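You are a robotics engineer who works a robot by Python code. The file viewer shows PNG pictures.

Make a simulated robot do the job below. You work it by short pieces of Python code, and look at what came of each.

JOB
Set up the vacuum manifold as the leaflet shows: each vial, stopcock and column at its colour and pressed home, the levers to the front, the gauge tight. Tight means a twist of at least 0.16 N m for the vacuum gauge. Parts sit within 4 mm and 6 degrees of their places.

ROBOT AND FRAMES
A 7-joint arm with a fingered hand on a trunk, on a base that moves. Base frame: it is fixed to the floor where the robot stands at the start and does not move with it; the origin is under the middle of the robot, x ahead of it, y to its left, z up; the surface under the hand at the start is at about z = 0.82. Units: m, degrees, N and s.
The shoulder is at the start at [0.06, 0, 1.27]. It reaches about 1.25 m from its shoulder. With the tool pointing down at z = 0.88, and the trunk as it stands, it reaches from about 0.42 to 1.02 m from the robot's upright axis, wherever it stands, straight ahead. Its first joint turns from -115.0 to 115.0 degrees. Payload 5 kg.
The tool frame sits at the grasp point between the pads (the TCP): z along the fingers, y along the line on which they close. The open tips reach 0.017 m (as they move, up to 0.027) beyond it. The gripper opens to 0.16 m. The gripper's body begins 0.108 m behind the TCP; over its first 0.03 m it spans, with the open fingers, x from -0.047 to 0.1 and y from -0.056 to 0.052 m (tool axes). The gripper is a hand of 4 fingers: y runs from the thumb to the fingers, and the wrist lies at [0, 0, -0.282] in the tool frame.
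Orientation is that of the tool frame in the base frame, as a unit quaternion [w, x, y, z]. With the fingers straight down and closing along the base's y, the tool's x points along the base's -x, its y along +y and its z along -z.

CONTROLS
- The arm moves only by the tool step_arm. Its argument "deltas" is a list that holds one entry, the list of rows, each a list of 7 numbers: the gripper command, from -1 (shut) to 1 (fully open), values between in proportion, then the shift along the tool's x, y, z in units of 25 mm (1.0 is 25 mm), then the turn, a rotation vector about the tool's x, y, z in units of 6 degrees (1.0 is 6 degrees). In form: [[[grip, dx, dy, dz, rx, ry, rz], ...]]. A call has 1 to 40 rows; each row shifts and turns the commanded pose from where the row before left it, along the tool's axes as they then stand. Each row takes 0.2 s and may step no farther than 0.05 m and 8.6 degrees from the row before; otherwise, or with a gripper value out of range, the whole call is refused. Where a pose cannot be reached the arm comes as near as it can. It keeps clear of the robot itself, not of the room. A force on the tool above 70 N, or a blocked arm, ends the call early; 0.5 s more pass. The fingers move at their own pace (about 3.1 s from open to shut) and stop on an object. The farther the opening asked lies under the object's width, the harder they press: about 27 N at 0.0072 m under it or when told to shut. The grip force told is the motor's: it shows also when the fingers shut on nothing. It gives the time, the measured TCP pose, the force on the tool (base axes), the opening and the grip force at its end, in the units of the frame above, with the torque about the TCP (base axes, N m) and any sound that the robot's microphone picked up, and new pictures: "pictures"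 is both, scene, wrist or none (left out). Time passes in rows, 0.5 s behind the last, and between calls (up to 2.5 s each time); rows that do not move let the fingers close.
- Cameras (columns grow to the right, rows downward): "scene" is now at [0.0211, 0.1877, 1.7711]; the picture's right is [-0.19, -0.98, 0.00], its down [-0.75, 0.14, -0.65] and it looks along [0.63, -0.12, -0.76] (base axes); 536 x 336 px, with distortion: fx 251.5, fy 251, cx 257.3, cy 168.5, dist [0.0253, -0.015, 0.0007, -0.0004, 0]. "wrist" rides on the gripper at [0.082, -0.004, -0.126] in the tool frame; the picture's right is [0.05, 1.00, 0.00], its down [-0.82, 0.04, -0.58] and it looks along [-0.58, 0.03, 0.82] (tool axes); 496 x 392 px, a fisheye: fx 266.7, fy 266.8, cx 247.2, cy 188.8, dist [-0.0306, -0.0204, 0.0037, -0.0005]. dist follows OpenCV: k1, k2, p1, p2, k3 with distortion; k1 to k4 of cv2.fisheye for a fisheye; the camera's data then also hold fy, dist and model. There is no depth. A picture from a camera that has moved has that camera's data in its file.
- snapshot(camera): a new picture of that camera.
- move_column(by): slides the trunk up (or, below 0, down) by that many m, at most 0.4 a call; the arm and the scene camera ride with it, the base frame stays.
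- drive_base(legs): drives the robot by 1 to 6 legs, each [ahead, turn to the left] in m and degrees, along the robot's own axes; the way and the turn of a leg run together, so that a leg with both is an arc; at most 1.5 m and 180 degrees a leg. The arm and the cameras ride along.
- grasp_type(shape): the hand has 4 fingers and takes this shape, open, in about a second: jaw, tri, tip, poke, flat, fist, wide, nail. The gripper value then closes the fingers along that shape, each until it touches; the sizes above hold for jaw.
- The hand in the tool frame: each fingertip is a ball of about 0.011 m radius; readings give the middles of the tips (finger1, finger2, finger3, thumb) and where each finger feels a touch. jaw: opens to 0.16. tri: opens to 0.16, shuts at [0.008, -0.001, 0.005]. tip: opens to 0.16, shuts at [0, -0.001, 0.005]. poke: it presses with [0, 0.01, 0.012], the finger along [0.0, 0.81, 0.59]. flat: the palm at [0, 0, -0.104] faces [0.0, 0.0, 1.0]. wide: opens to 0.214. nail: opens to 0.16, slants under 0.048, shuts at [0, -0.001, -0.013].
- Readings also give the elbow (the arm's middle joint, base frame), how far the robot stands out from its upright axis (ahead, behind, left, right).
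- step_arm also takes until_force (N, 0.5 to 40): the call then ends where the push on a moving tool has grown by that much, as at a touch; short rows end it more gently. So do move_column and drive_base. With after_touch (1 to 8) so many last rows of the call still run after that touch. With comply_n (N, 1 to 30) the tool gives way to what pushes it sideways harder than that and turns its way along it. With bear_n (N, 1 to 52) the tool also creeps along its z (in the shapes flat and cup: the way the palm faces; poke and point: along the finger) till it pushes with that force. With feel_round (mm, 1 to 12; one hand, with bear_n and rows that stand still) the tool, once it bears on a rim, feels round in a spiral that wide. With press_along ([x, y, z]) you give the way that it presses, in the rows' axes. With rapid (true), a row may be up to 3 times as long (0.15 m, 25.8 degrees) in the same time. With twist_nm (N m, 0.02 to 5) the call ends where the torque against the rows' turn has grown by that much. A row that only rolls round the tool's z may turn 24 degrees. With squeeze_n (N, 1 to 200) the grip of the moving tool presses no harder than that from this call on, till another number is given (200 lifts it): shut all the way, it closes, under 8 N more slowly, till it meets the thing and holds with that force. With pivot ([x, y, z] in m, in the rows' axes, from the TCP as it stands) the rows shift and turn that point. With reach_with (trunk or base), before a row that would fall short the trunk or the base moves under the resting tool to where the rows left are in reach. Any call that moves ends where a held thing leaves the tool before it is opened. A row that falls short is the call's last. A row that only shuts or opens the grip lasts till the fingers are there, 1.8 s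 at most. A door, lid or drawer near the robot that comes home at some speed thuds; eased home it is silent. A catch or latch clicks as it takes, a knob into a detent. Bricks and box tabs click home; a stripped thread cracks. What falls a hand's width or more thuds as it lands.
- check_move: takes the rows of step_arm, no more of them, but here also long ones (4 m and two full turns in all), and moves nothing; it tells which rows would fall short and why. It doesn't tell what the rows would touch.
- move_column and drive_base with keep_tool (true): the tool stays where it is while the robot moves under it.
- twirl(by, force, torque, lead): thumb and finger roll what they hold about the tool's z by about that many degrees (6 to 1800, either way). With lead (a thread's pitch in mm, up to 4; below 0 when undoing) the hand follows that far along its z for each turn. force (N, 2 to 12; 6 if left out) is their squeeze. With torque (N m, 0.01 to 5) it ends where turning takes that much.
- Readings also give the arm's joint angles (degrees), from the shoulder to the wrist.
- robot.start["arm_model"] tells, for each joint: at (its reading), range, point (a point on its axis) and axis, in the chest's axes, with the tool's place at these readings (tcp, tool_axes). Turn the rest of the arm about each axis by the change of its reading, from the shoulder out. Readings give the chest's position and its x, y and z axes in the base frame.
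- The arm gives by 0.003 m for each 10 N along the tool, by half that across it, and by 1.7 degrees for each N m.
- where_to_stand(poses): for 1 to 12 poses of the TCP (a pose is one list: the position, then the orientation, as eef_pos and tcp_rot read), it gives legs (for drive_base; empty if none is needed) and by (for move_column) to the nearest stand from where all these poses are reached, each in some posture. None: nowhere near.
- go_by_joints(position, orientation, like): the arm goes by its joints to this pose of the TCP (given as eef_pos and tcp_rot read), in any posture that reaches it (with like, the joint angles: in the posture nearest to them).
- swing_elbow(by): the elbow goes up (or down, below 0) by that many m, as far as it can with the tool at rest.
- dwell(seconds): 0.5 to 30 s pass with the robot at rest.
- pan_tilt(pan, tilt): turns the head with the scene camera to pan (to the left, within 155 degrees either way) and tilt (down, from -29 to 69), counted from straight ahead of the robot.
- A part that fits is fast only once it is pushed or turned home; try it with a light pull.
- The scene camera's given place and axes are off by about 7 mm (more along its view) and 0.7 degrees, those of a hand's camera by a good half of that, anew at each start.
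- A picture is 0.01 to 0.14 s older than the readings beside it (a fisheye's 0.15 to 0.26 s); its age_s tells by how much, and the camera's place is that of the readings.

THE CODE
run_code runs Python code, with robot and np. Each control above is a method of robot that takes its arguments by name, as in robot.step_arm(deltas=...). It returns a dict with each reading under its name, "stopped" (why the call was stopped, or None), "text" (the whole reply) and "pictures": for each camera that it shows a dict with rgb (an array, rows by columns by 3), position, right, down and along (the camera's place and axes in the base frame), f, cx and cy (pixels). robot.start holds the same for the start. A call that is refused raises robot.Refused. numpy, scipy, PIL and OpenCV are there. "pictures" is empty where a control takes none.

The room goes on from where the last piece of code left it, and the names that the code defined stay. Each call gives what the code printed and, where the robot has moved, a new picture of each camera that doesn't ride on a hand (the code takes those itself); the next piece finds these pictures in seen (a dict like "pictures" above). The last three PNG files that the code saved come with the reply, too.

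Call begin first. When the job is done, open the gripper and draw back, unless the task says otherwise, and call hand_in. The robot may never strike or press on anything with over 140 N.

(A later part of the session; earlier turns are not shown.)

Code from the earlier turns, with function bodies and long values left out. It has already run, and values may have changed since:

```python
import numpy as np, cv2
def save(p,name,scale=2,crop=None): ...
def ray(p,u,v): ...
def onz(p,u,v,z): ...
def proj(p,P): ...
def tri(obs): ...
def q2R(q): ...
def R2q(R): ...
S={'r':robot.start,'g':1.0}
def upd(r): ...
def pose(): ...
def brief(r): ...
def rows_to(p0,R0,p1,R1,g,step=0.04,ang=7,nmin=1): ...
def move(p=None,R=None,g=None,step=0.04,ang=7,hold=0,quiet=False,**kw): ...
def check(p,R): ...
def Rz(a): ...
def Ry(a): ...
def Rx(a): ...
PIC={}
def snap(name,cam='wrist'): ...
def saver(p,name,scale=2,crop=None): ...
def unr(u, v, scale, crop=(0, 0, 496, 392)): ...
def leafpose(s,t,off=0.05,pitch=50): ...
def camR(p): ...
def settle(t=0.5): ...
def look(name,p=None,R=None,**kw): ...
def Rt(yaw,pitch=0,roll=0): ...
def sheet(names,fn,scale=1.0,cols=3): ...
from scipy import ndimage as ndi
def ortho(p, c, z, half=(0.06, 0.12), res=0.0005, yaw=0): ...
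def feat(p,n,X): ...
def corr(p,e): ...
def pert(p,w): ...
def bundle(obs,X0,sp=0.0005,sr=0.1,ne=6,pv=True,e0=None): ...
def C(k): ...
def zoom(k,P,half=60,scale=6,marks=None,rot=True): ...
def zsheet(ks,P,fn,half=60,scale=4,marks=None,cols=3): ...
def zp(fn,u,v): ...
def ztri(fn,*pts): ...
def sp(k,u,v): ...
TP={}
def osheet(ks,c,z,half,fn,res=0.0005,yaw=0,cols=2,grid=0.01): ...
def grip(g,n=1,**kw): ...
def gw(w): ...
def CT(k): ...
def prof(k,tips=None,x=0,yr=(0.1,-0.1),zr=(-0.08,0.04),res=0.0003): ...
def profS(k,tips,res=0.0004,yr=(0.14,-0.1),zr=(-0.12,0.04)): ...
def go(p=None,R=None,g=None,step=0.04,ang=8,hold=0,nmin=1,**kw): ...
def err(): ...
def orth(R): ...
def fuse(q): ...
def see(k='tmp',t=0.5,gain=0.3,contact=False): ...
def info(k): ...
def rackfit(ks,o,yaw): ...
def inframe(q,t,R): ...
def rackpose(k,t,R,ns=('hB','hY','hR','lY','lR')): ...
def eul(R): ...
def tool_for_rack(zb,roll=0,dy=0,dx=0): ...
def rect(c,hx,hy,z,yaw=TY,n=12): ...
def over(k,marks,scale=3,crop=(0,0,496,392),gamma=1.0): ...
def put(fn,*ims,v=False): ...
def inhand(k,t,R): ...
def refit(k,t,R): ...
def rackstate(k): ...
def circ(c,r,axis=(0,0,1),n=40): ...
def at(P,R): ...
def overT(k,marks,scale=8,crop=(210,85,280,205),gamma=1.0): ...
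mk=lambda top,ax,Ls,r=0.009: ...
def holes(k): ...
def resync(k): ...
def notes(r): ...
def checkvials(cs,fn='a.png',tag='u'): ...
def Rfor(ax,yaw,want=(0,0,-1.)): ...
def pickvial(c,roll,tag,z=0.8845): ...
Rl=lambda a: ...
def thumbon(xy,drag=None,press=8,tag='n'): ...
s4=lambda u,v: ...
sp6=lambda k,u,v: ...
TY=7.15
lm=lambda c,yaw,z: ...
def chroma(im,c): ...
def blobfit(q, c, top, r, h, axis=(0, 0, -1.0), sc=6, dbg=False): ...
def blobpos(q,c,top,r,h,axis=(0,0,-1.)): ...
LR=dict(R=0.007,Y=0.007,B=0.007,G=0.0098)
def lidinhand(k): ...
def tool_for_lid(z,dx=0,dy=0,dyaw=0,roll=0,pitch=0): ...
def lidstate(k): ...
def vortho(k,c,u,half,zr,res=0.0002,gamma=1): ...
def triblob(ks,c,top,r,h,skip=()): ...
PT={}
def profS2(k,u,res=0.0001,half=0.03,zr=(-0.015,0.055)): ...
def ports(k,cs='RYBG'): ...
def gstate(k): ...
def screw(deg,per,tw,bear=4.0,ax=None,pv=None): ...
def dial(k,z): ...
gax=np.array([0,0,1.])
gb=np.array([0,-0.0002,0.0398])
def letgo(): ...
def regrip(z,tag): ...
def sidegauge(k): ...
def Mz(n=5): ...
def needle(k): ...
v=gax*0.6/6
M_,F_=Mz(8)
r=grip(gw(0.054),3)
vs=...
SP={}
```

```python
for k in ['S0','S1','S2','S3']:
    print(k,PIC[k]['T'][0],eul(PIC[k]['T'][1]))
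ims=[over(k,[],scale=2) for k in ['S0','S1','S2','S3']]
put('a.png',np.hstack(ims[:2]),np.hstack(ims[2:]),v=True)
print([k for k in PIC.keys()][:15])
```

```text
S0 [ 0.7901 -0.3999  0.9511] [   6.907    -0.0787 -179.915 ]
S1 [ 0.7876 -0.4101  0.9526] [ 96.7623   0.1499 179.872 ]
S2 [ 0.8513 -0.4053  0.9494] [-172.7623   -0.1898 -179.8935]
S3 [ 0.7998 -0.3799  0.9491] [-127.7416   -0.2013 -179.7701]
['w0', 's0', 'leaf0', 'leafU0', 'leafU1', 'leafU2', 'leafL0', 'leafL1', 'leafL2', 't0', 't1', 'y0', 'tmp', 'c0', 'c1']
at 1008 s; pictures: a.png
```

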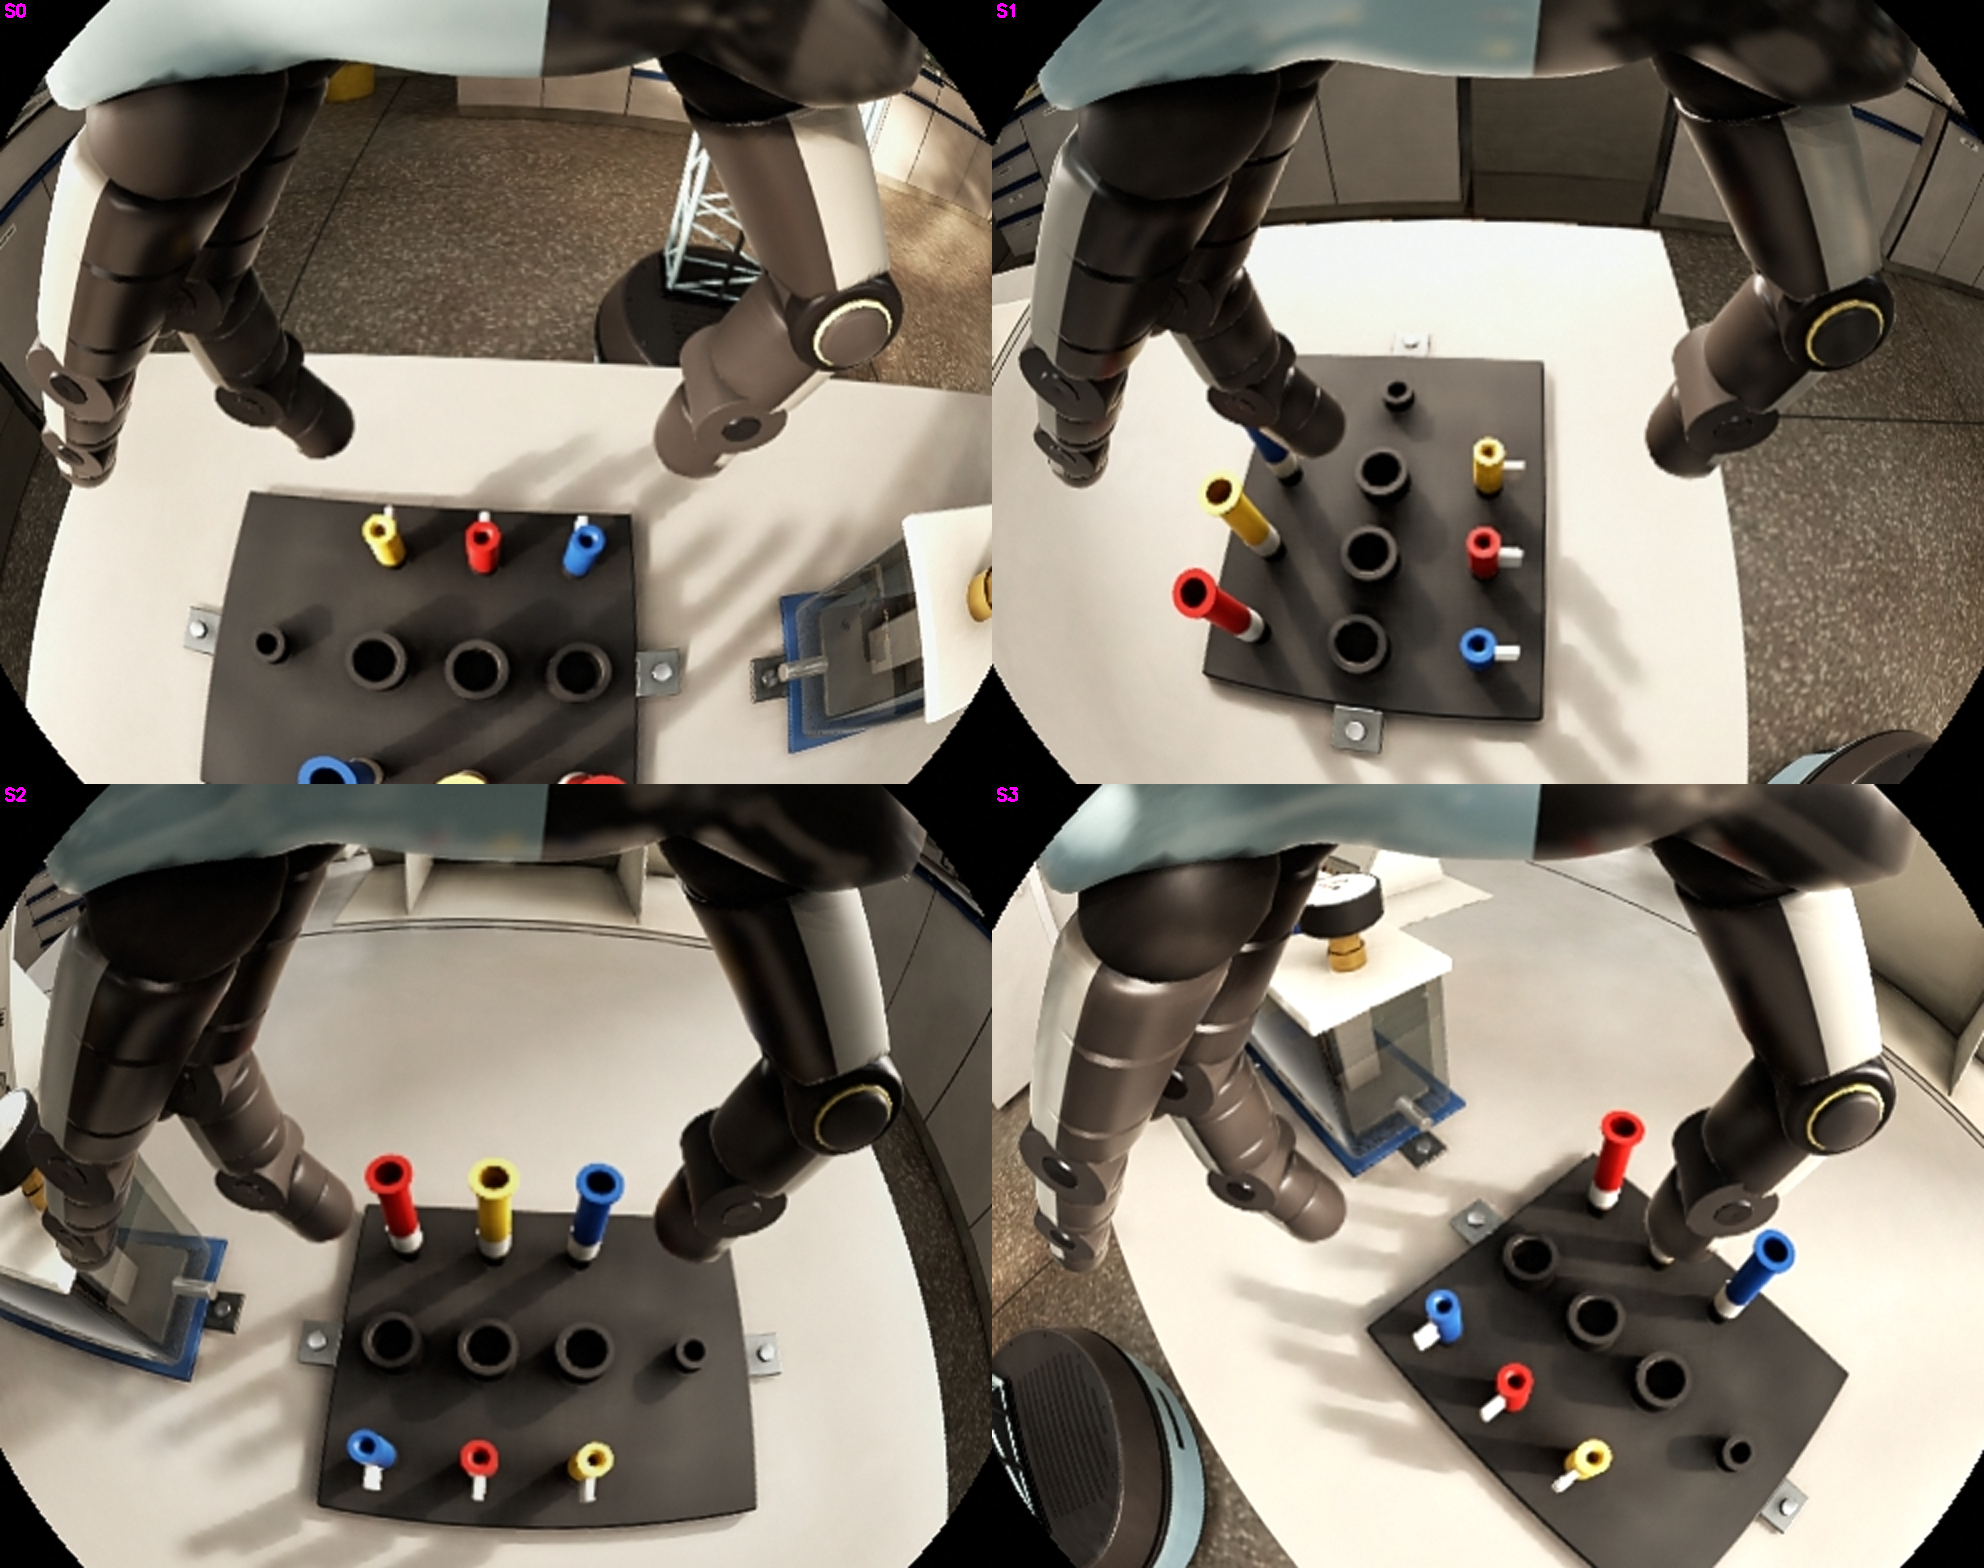

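```python
ims=[over(k,[],scale=2) for k in ['leaf0','leafU1','leafL0','leafL2']]
put('a.png',np.hstack(ims[:2]),np.hstack(ims[2:]),v=True)
```

```text
at 1008 s; pictures: a.png
```

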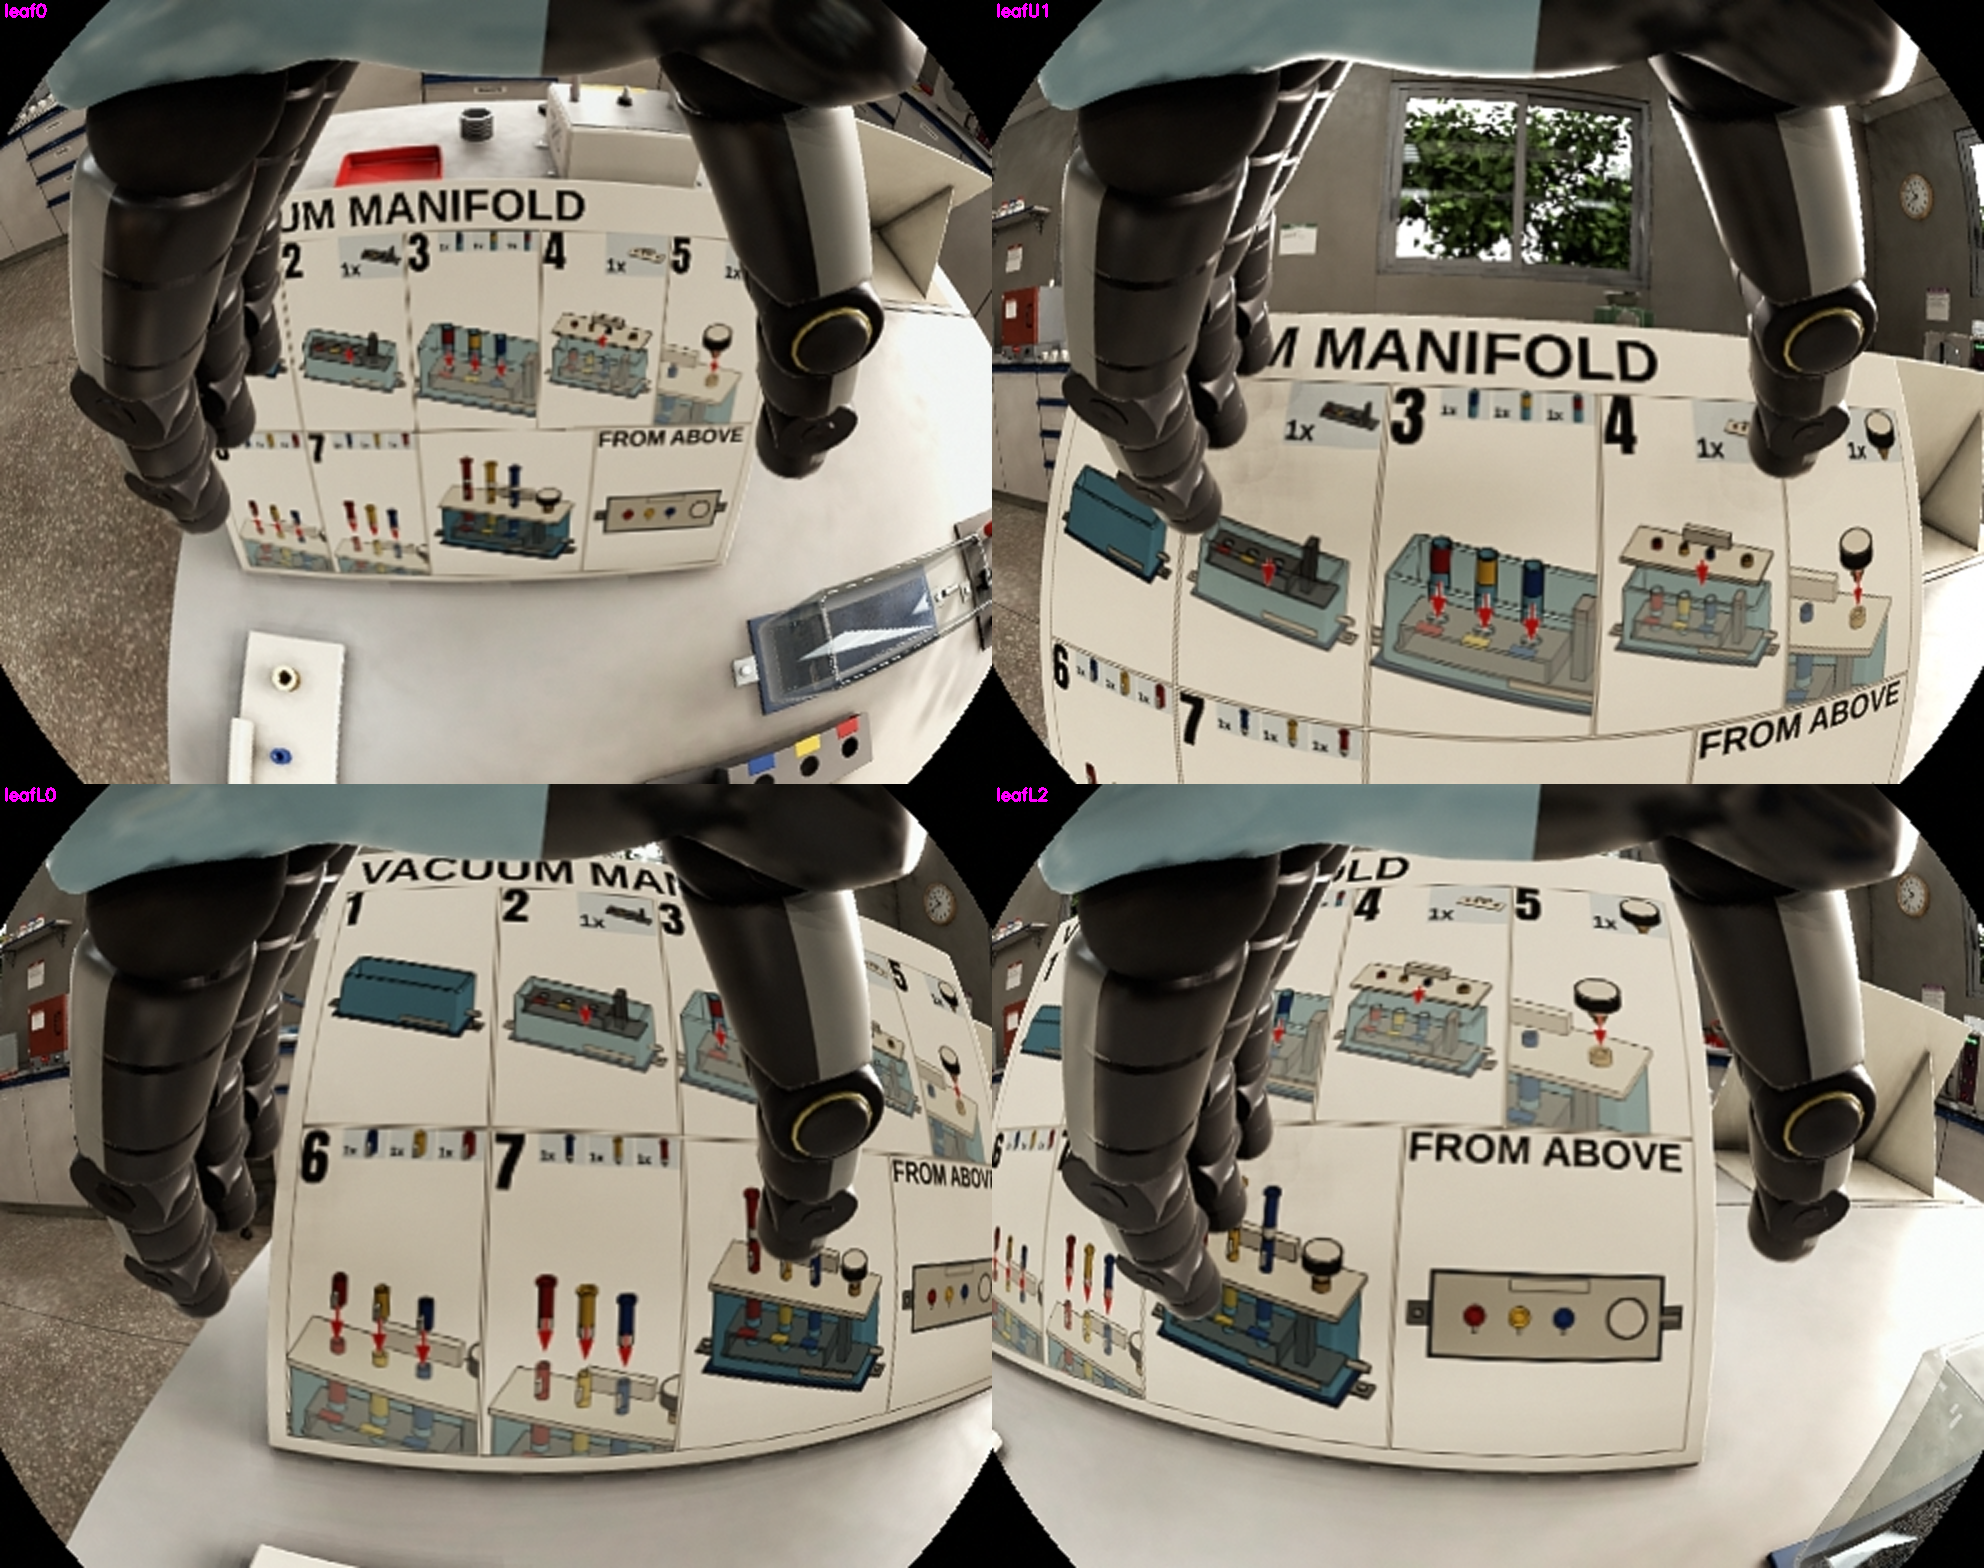

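```python
YS=47.15
R=Rt(YS)
c='B'
go(at([*SP[c][:2],0.93],R),R,g=gw(0.034),hold=4)
see('sB0')
go(at([*SP[c][:2],0.888],R),R,step=0.015,hold=1)
see('sB1');see('sB1');info('sB1')
def stopm(top,yaw=TY,ax=(0,0,-1.)):
    top=np.array(top,float);ax=np.array(ax,float)
    d=-(Rz(yaw)@np.array([1.,0,0]));d=d-ax*(d@ax);d/=np.linalg.norm(d);n=np.cross(ax,d)
    lv=np.array([top+ax*0.014+d*0.007+n*0.002,top+ax*0.014+d*0.017+n*0.002,top+ax*0.014+d*0.017-n*0.002,top+ax*0.014+d*0.007-n*0.002])
    return [circ(top,0.007,ax),circ(top+ax*0.03,0.007,ax),lv]
for k in ['sB0','sB1']:
    P,a=blobpos(C(k),c,SP[c],0.007,0.03);print(k,P,a)
print(triblob(['S0','S1','S2','S3','sB0','sB1'],c,SP[c],0.007,0.03))
put('a.png',over('sB1',[],2),over('sB1',stopm(SP[c]),8,(185,100,309,198)))
```

```text
sB1 T [ 0.7857 -0.3613  0.8927] d [ 0.4  1.2 -0.1] [-0.02  0.01  0.09] F [-0.1, 0.01, -0.29] M [0.02, -0.03, 0.0] op 0.0328 ff 0.0 tips [-0.0002, 0.027, 0.0062] [-0.0001, -0.03, 0.0043] {}
sB0 [ 0.7871 -0.3631  0.8656] 0.9162371134020618
sB1 [ 0.7866 -0.3623  0.8656] 0.9357764581469129
(array([ 0.7862, -0.3632,  0.8665]), array([[-0.2,  0.4],
       [ 0.3, -0. ],
       [-0.4,  0.6],
       [ 0. ,  0.4],
       [ 0.7, -0.4],
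       [-0.4, -0.6]]))
at 1012 s; pictures: scene, a.png
```

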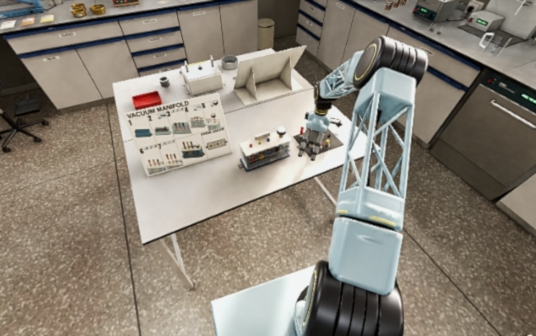

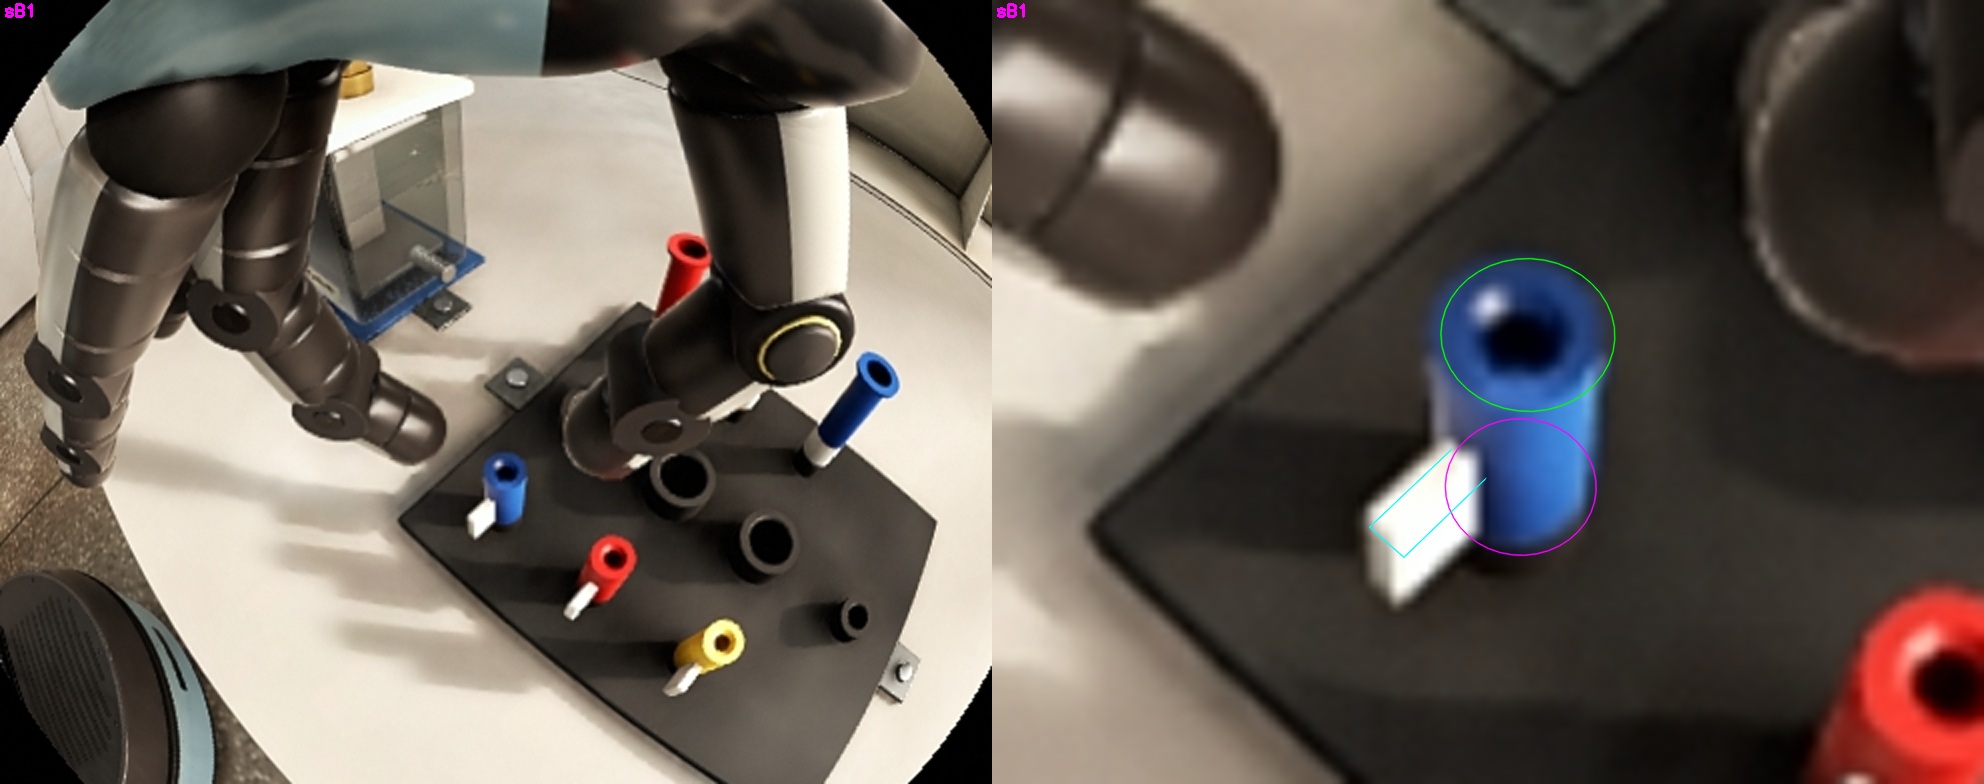

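```python
SP['B']=np.array([0.7864,-0.3628,0.8656])
go(at([*SP[c][:2],0.878],R),R,g=gw(0.026),step=0.015,hold=2)
see('sB2')
r=go(at([*SP[c][:2],0.859],R),R,step=0.005,until_force=3);notes(r)
see('sB3');see('sB3');info('sB3')
P,a=blobpos(CT('sB3'),c,[0,-0.001,-0.0018],0.007,0.03,axis=(0,0,1.));print(P,a)
put('a.png',over('sB3',[],2),overT('sB3',mk(np.array([0,-0.001,-0.0018]),np.array([0,0,1.]),[0,0.03],0.007),8,(185,110,309,208)))
```

```text
| [] [0.787, -0.3619, 0.8636] [-0.6, -0.3, 0.0]
sB3 T [ 0.7864 -0.3625  0.8639] d [ 0.7 -0.3  0.2] [-0.06 -0.01  0.07] F [0.36, -0.48, 0.5] M [-0.02, 0.0, -0.01] op 0.0249 ff 0.1 tips [0.0003, 0.0235, 0.0061] [0.0001, -0.0261, 0.004] {}
[-0.0001 -0.0002 -0.0018] 0.9333635539437897
at 1015 s; pictures: scene, a.png
```

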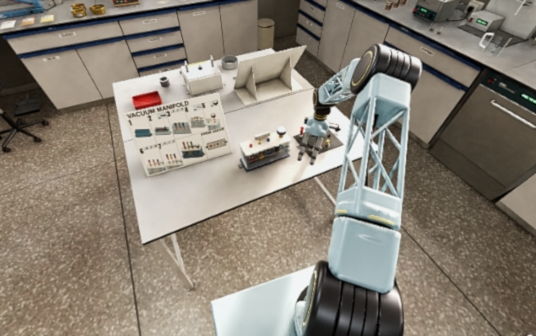

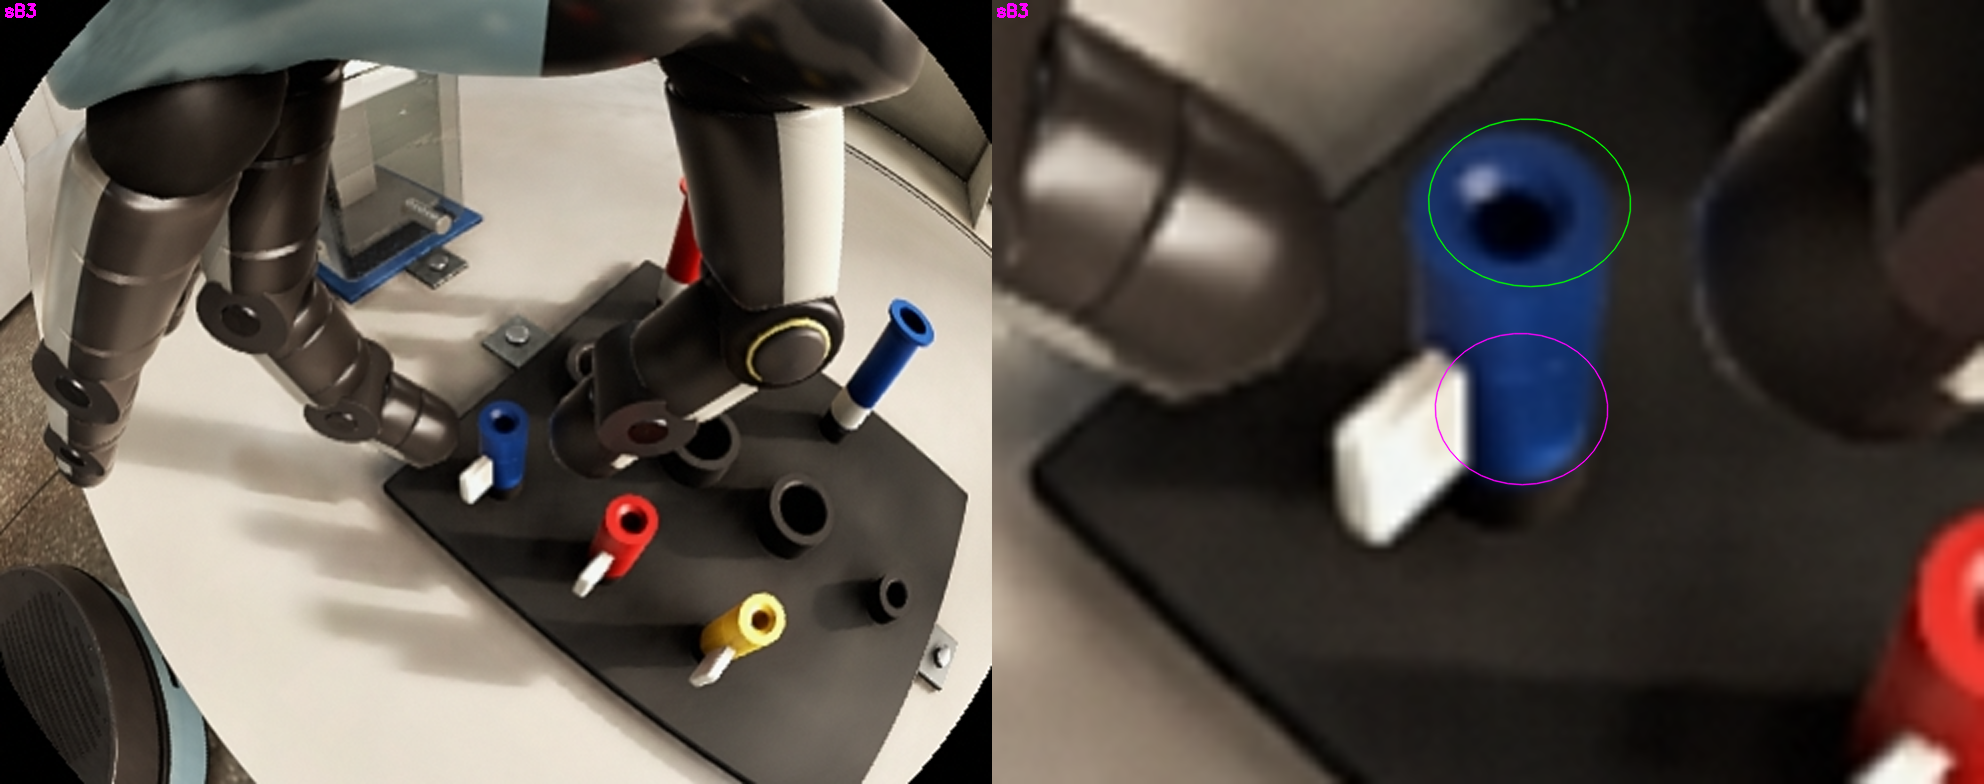

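```python
p,_=S['cmd']
go(p+R@np.array([0.0002,0.0009,0]),R,hold=1)
r=grip(-1,1,squeeze_n=6);notes(r)
r=grip(-1,4,squeeze_n=6);notes(r)
see('sB4',contact=True);info('sB4')
r=grip(-1,4,squeeze_n=20);notes(r)
see('sB5',contact=True);info('sB5')
Z=np.array([0,0,1.])
put('a.png',*[overT(k,mk(np.array([0,-0.001,-0.0018]),Z,[0,0.03],0.007),8,(185,110,309,208)) for k in ['sB4','sB5']])
```

```text
| ['touch: [-, [0.0005, 0.0075, 0.0052], -, [-0.0024, -0.0064, 0.005]]'] [0.7851, -0.3635, 0.8635] [0.22, -0.31, -0.02]
  | ['touch: [-, [0.0014, 0.0064, 0.006], -, [-0.0017, -0.0061, 0.0044]]'] [0.7852, -0.3635, 0.8636] [-0.35, 0.01, 0.06]
sB4 T [ 0.785  -0.3627  0.8639] d [-0.4 -0.7  0. ] [-0.13  0.16  0.03] F [0.1, 0.32, -0.45] M [0.03, 0.02, 0.02] op 0.01 ff 6.2 tips [0.0003, 0.0151, 0.0066] [0.0001, -0.0167, 0.0036] {'touch': [None, [0.0001, 0.0069, 0.005], None, [-0.0022, -0.0054, 0.0057]]}
  | ['touch: [-, [0.0012, 0.0066, 0.0046], -, [-0.0007, -0.0058, 0.0037]]'] [0.7852, -0.3635, 0.8636] [0.08, -0.01, 0.26]
sB5 T [ 0.785  -0.3627  0.8639] d [-0.4 -0.7 -0. ] [-0.13  0.15  0.03] F [-0.28, 0.39, -0.21] M [-0.01, -0.01, 0.05] op 0.0094 ff 20.1 tips [0.0001, 0.0142, 0.0062] [0.0003, -0.0167, 0.0036] {'touch': [None, [0.0014, 0.0069, 0.005], None, [-0.0002, -0.0062, 0.0036]]}
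at 1020 s; pictures: scene, a.png
```

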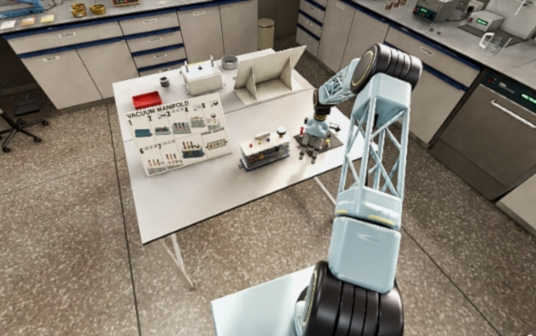

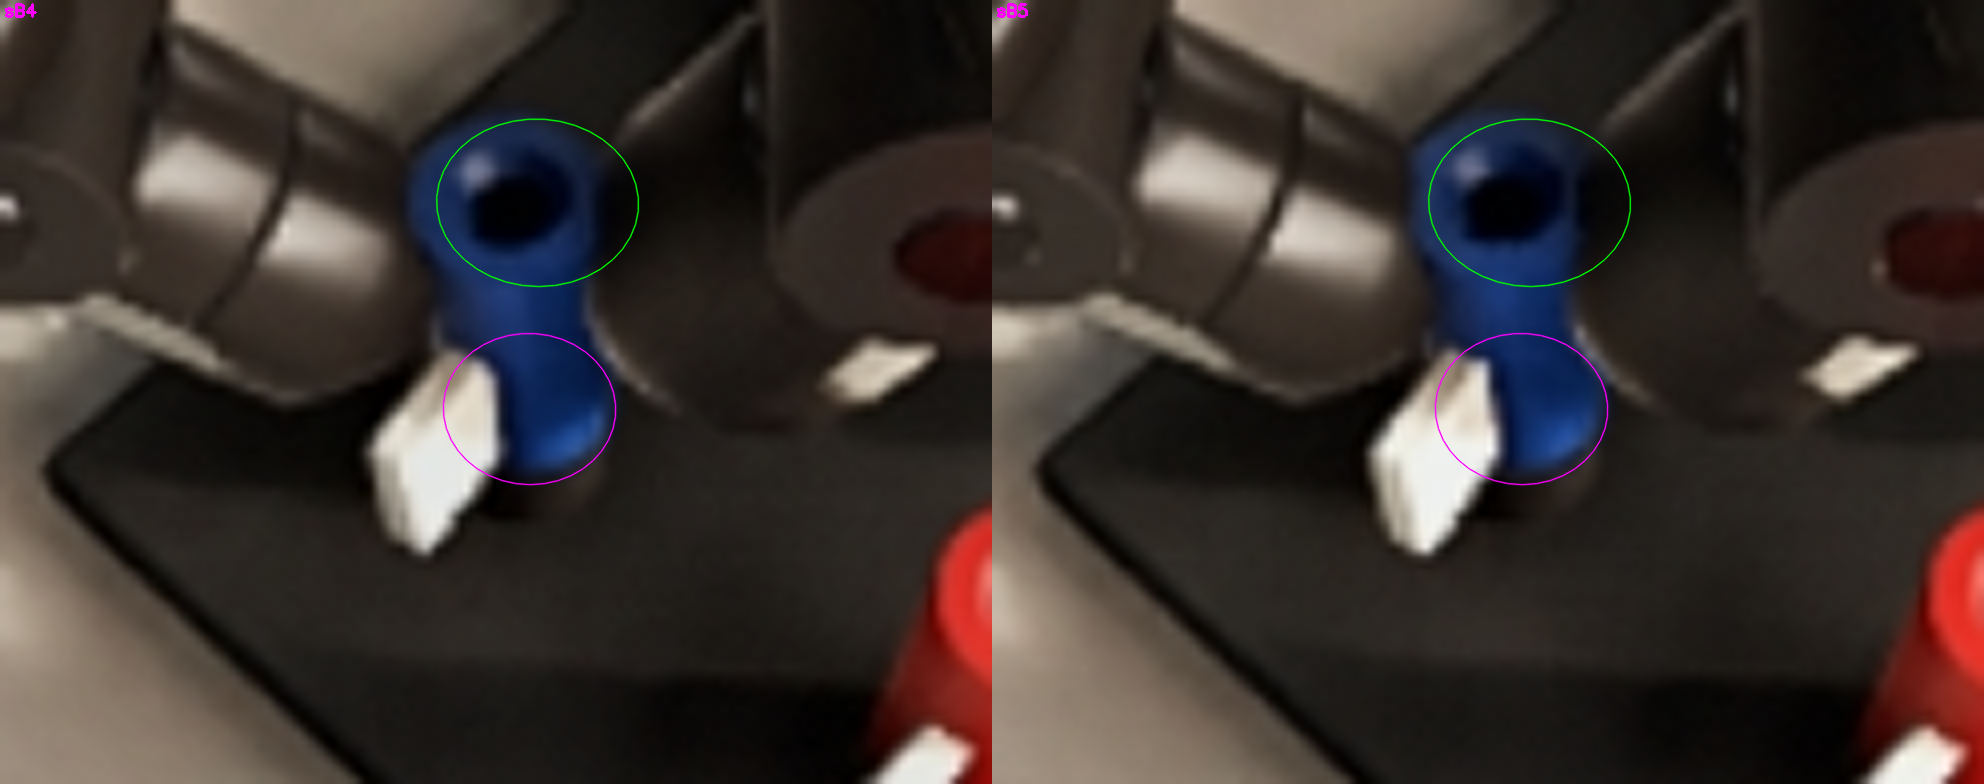

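```python
p,_=S['cmd']
r=go(p+[0,0,0.012],R,step=0.003,until_force=5);notes(r)
see('sB6',contact=True);info('sB6')
r=go(p+[0,0,0.05],R,step=0.01);notes(r)
see('sB7');info('sB7')
put('a.png',*[overT(k,mk(np.array([0,-0.001,-0.0018]),Z,[0,0.03],0.007),8,(185,110,309,208)) for k in ['sB6','sB7']])
```

```text
| ['touch: [-, [0.001, 0.007, 0.005], -, [-0.0012, -0.0068, 0.0043]]'] [0.7848, -0.3611, 0.8752] [-0.2, 1.3, -0.2]
sB6 T [ 0.7849 -0.3615  0.8752] d [-0.5  0.4 -0.7] [-0.15  0.07  0.01] F [-0.12, 0.23, -0.41] M [-0.02, -0.01, 0.0] op 0.0094 ff 20.3 tips [0.0001, 0.0142, 0.0062] [0.0004, -0.0158, 0.0032] {'touch': [None, [0.0011, 0.0058, 0.0049], None, [-0.0017, -0.0055, 0.004]]}
  | ['touch: [-, [0.0003, 0.0075, 0.0047], -, [-0.0004, -0.0061, 0.0039]]'] [0.7851, -0.3627, 0.9133] [0.3, 1.0, -0.3]
sB7 T [ 0.7851 -0.3622  0.9139] d [-0.5 -0.4 -0. ] [-0.03 -0.07  0.1 ] F [0.02, 0.17, -0.28] M [0.01, -0.01, -0.01] op 0.0094 ff 19.7 tips [0.0001, 0.0142, 0.0062] [0.0004, -0.0158, 0.0032] {'touch': [None, [0.0008, 0.0067, 0.0048], None, [-0.001, -0.006, 0.0037]]}
at 1024 s; pictures: scene, a.png
```

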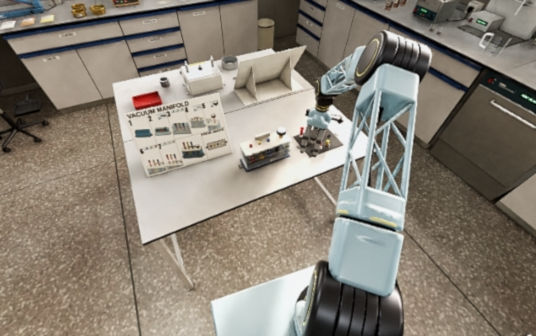

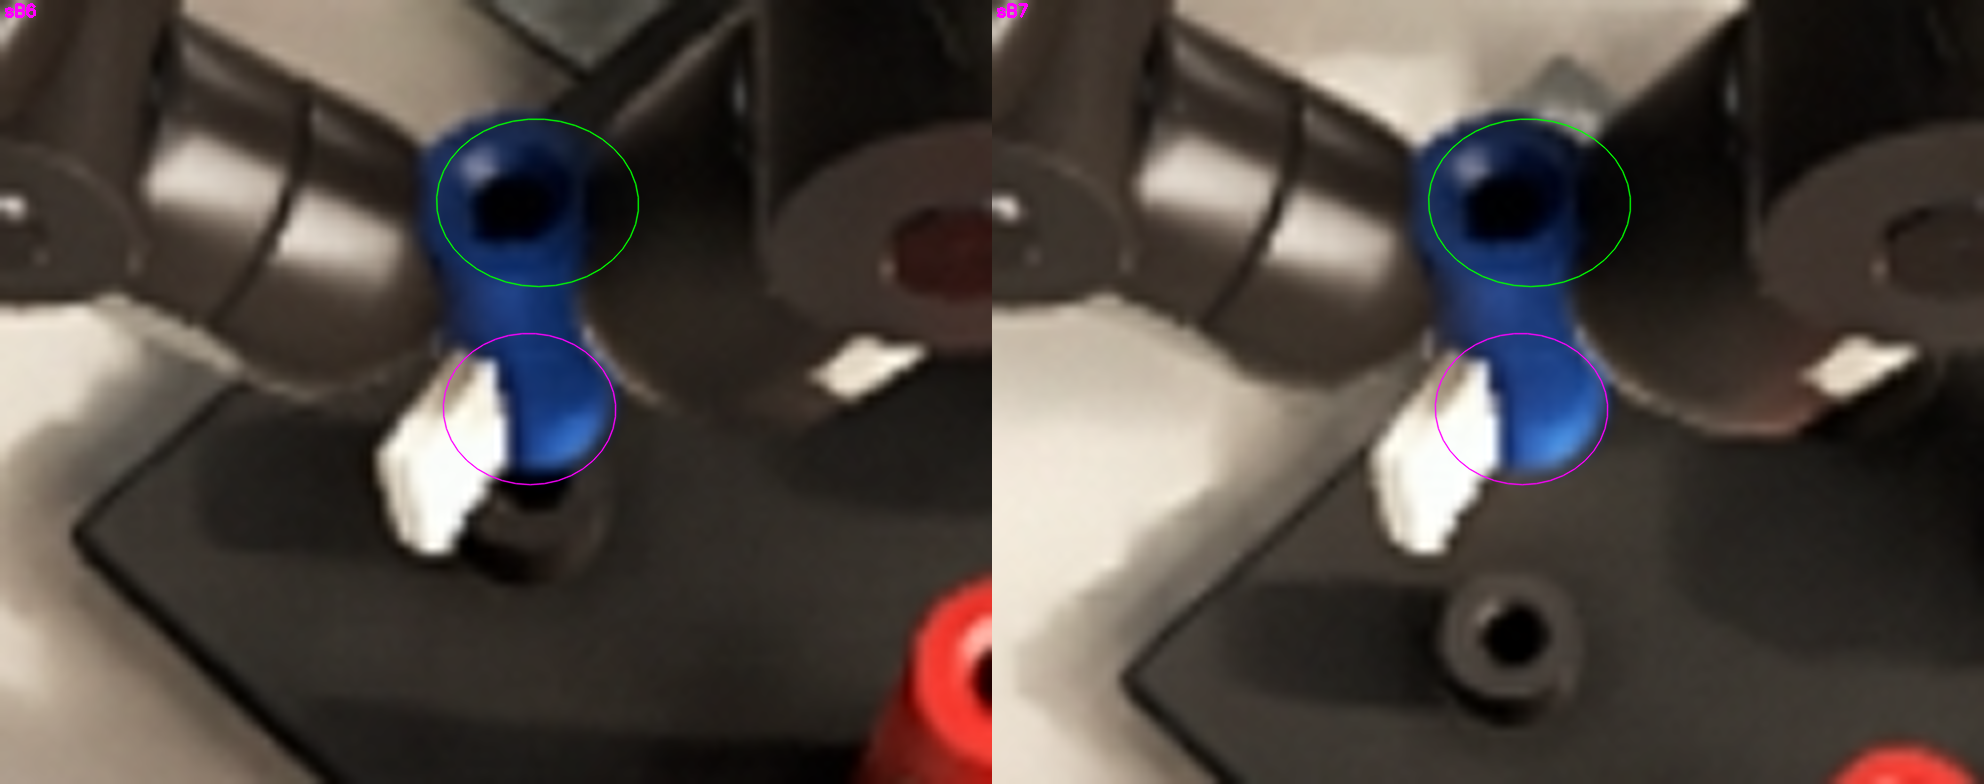

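```python
from scipy.optimize import minimize, least_squares
LV=dict(z0=0.0135,z1=0.029,r1=0.017,w=0.004,L=0.030,r=0.007)
def frame_of(ax,ang,world):
    ax=np.array(ax,float);ax/=np.linalg.norm(ax)
    d=np.array([np.cos(np.radians(ang)),np.sin(np.radians(ang)),0.]);d=d-ax*(d@ax);d/=np.linalg.norm(d);return ax,d,np.cross(ax,d)
def lever_pts(top,ax,ang,LV=LV):
    ax,d,n=frame_of(ax,ang,True);r0=np.sqrt(LV['r']**2-(LV['w']/2)**2)
    return np.array([top+ax*z+d*r_+n*s*LV['w']/2 for z in (LV['z0'],LV['z1']) for r_ in (r0,LV['r1']) for s in (-1,1)])
def cover(q,pts,box,sc=8):
    u0,v0,u1,v1=box;uv=proj(q,pts);hull=cv2.convexHull(((uv-[u0,v0]+.5)*sc-.5).astype(np.float32))
    M=np.zeros(((v1-v0)*sc,(u1-u0)*sc),np.uint8);cv2.fillConvexPoly(M,np.round(hull*16).astype(np.int32),255,cv2.LINE_AA,4)
    return cv2.resize(M.astype(np.float32)/255,(u1-u0,v1-v0),interpolation=cv2.INTER_AREA)
def hullpts(q,pts):
    uv=proj(q,pts);i=cv2.convexHull(uv.astype(np.float32),returnPoints=False)[:,0];return pts[list(i)+[i[0]]]
def white_contour(q,pts,sc=8,thr=None,pad=5):
    uv=proj(q,pts);u0,v0=np.floor(uv.min(0)-pad).astype(int);u1,v1=np.ceil(uv.max(0)+pad).astype(int)
    im=cv2.resize(np.ascontiguousarray(q['rgb'][v0:v1,u0:u1]),None,fx=sc,fy=sc,interpolation=cv2.INTER_CUBIC).astype(float).min(2)
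    if thr is None: thr=150
    lab,n=ndi.label(im>thr);c0=((uv.mean(0)-[u0,v0]+.5)*sc).astype(int)
    sub=lab[c0[1]-2*sc:c0[1]+2*sc,c0[0]-2*sc:c0[0]+2*sc];l=np.bincount(sub[sub>0]).argmax()
    cs,_=cv2.findContours((lab==l).astype(np.uint8),cv2.RETR_EXTERNAL,cv2.CHAIN_APPROX_NONE)
    return (max(cs,key=len)[::4,0]+.5)/sc-.5+[u0,v0]
def sdist(q,pts,cont):
    hull=cv2.convexHull(proj(q,pts).astype(np.float32));return np.array([cv2.pointPolygonTest(hull,(float(a),float(b)),True) for a,b in cont])
# calibrate the lever's sizes on tray views
obs=[]
for c_ in 'RYB':
    for k in ['S1','S2','S3','sB0','sB1','sB3']:
        q=C(k)
        try:
            top,a=blobpos(q,c_,[*SP[c_][:2],0.8655],0.007,0.03)
            ct_=white_contour(q,lever_pts(top,-Z,187.15));obs.append((c_,k,q,top,ct_))
        except Exception as e: print(c_,k,e)
def res(x):
    L=dict(LV,z0=x[0]/1e3,z1=x[1]/1e3,r1=x[2]/1e3,w=x[3]/1e3);o=[]
    for c_,k,q,top,ct_ in obs: o.append(sdist(q,lever_pts(top,-Z,x[4+'RYB'.index(c_)],L),ct_))
    return np.concatenate(o)
s_=least_squares(res,[13.5,29,17,4,187,187,187],diff_step=1e-3,loss='soft_l1',f_scale=0.4);print(s_.x,np.std(s_.fun))
LV.update(z0=s_.x[0]/1e3,z1=s_.x[1]/1e3,r1=s_.x[2]/1e3,w=s_.x[3]/1e3)
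ims=[]
for c_,k,q,top,ct_ in obs:
    u,v=proj(q,top-Z*0.015).astype(int)
    ims.append(over(k,[circ(top,0.007,Z),circ(top-Z*0.03,0.007,Z),hullpts(q,lever_pts(top,-Z,s_.x[4+'RYB'.index(c_)]))],5,(u-32,v-32,u+32,v+32)))
ims=[i if i.shape==(320,320,3) else np.zeros((320,320,3),np.uint8) for i in ims]
while len(ims)%6: ims.append(ims[0]*0)
put('a.png',*[np.hstack(ims[i:i+6]) for i in range(0,len(ims),6)],v=True)
```

```text
[ 14.6377  28.6641  16.5772   3.2783 187.0069 188.8726 185.9189] 1.4540910371256155
at 1024 s; pictures: a.png
```

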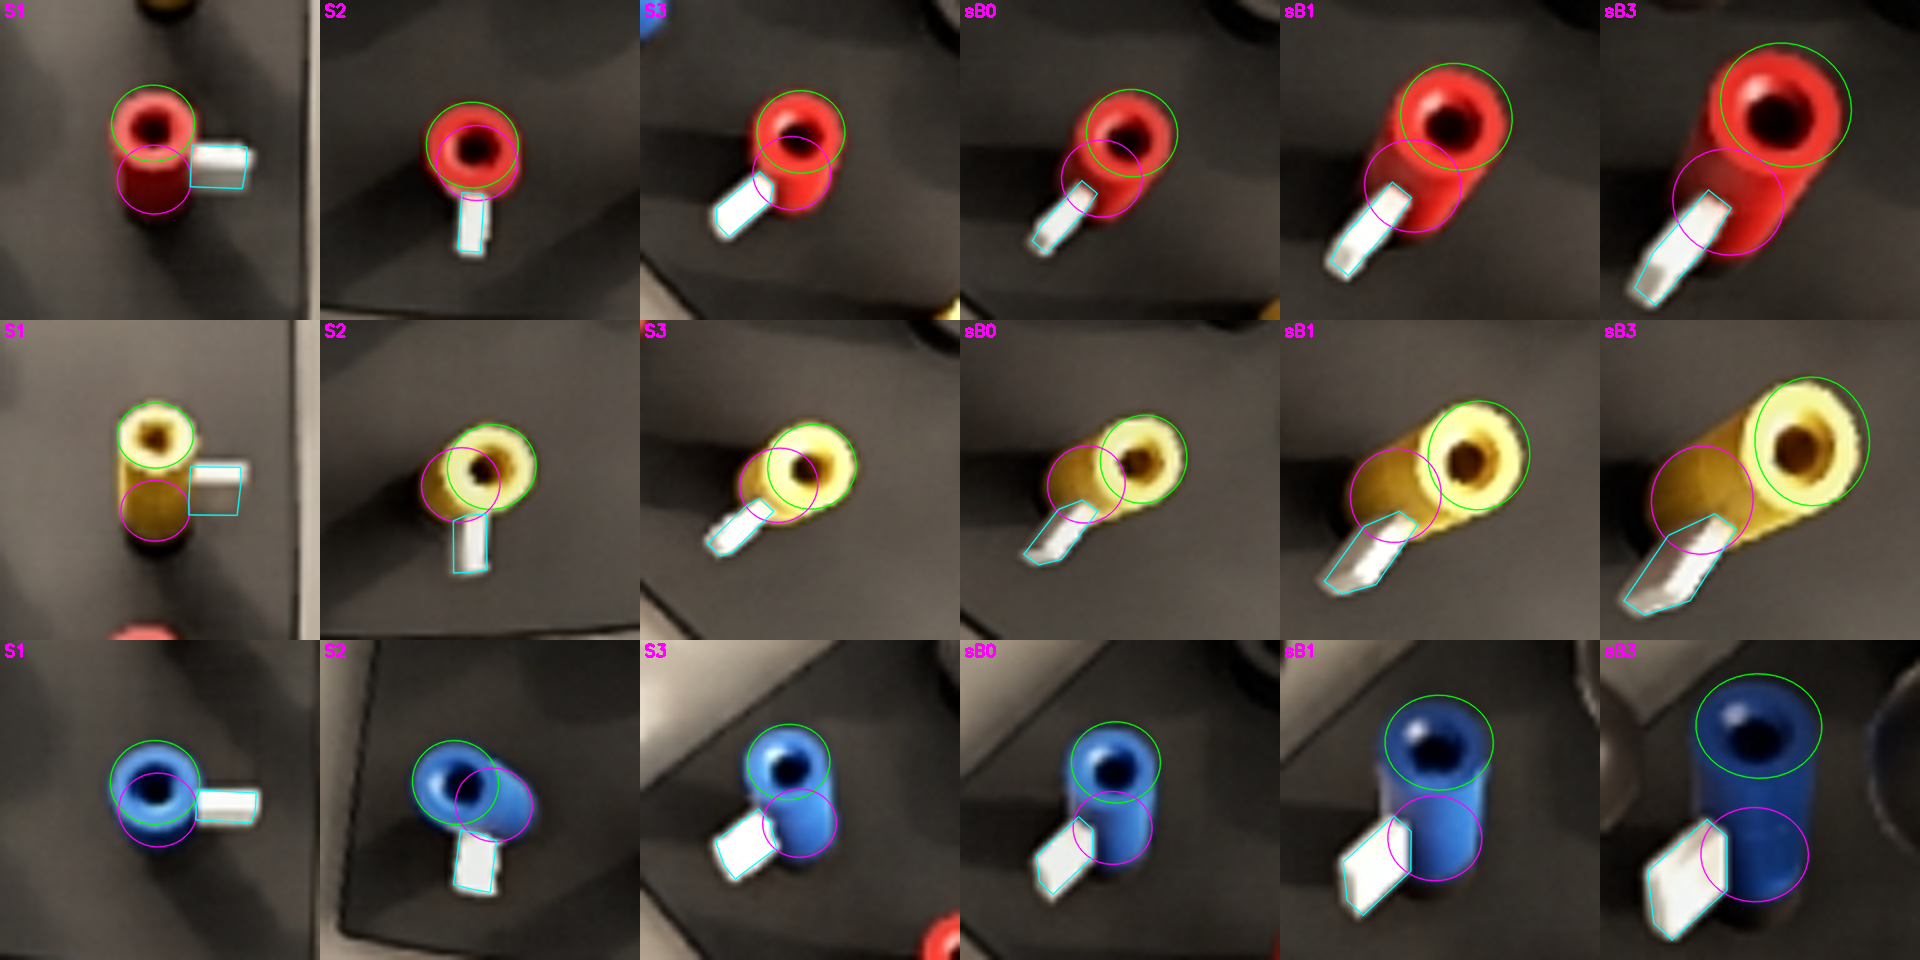

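```python
LV.update(z0=0.0138,z1=0.0285,r1=0.0170,w=0.0036)
def pix(xy,crop,scale,off=0):  # montage px (flipped) -> image px
    x,y=xy;x-=off;W=(crop[2]-crop[0])*scale;H=(crop[3]-crop[1])*scale
    return ((W-1-x+.5)/scale-.5+crop[0],(H-1-y+.5)/scale-.5+crop[1])
cr=(185,110,309,208)
uv=pix((1511,637),cr,8,992);Hh=onz(C('sB7'),*uv,0.834);print('holder',Hh)
t,Rm=PIC['sB5']['T'];print('in tool at grip',Rm.T@(Hh-t))
def stop_fit(k,top,bot,ang0,show=True):
    q=CT(k);top=np.array(top)/1e3;bot=np.array(bot)/1e3;ax=(bot-top)/np.linalg.norm(bot-top)
    ct_=white_contour(q,lever_pts(top,ax,ang0))
    s_=least_squares(lambda x:sdist(q,lever_pts(top+[x[1]/1e3,x[2]/1e3,0],ax,x[0]),ct_),[ang0,0.01,0.01],diff_step=[1e-2,5,5],loss='soft_l1',f_scale=0.4)
    s1=least_squares(lambda x:sdist(q,lever_pts(top,ax,x[0]),ct_),[ang0],diff_step=1e-2,loss='soft_l1',f_scale=0.4)
    print(k,'free',s_.x,np.std(s_.fun),'fixed',s1.x,np.std(s1.fun))
    return overT(k,[circ(top,0.007,ax),circ(top+ax*0.03,0.007,ax),hullpts(q,lever_pts(top,ax,s1.x[0])),hullpts(q,lever_pts(top+[s_.x[1]/1e3,s_.x[2]/1e3,0],ax,s_.x[0]))],10,(200,115,296,193),gamma=0.7)
put('a.png',stop_fit('sB3',[0,0.3,-0.5],[-0.3,-0.1,29.5],40),stop_fit('sB7',[-1.3,0.2,-0.5],[-1.5,-0.7,29.5],30))
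```

```text
holder [ 0.7865 -0.3621  0.834 ]
in tool at grip [-0.0016 -0.0008  0.0299]
sB3 free [35.7452 -1.7195  0.6767] 0.575034428619284 fixed [41.7571] 0.6092810297933428
sB7 free [31.5591 -0.0377 -0.7971] 0.8263668148330752 fixed [27.8283] 0.8783364700987281
at 1024 s; pictures: a.png
```

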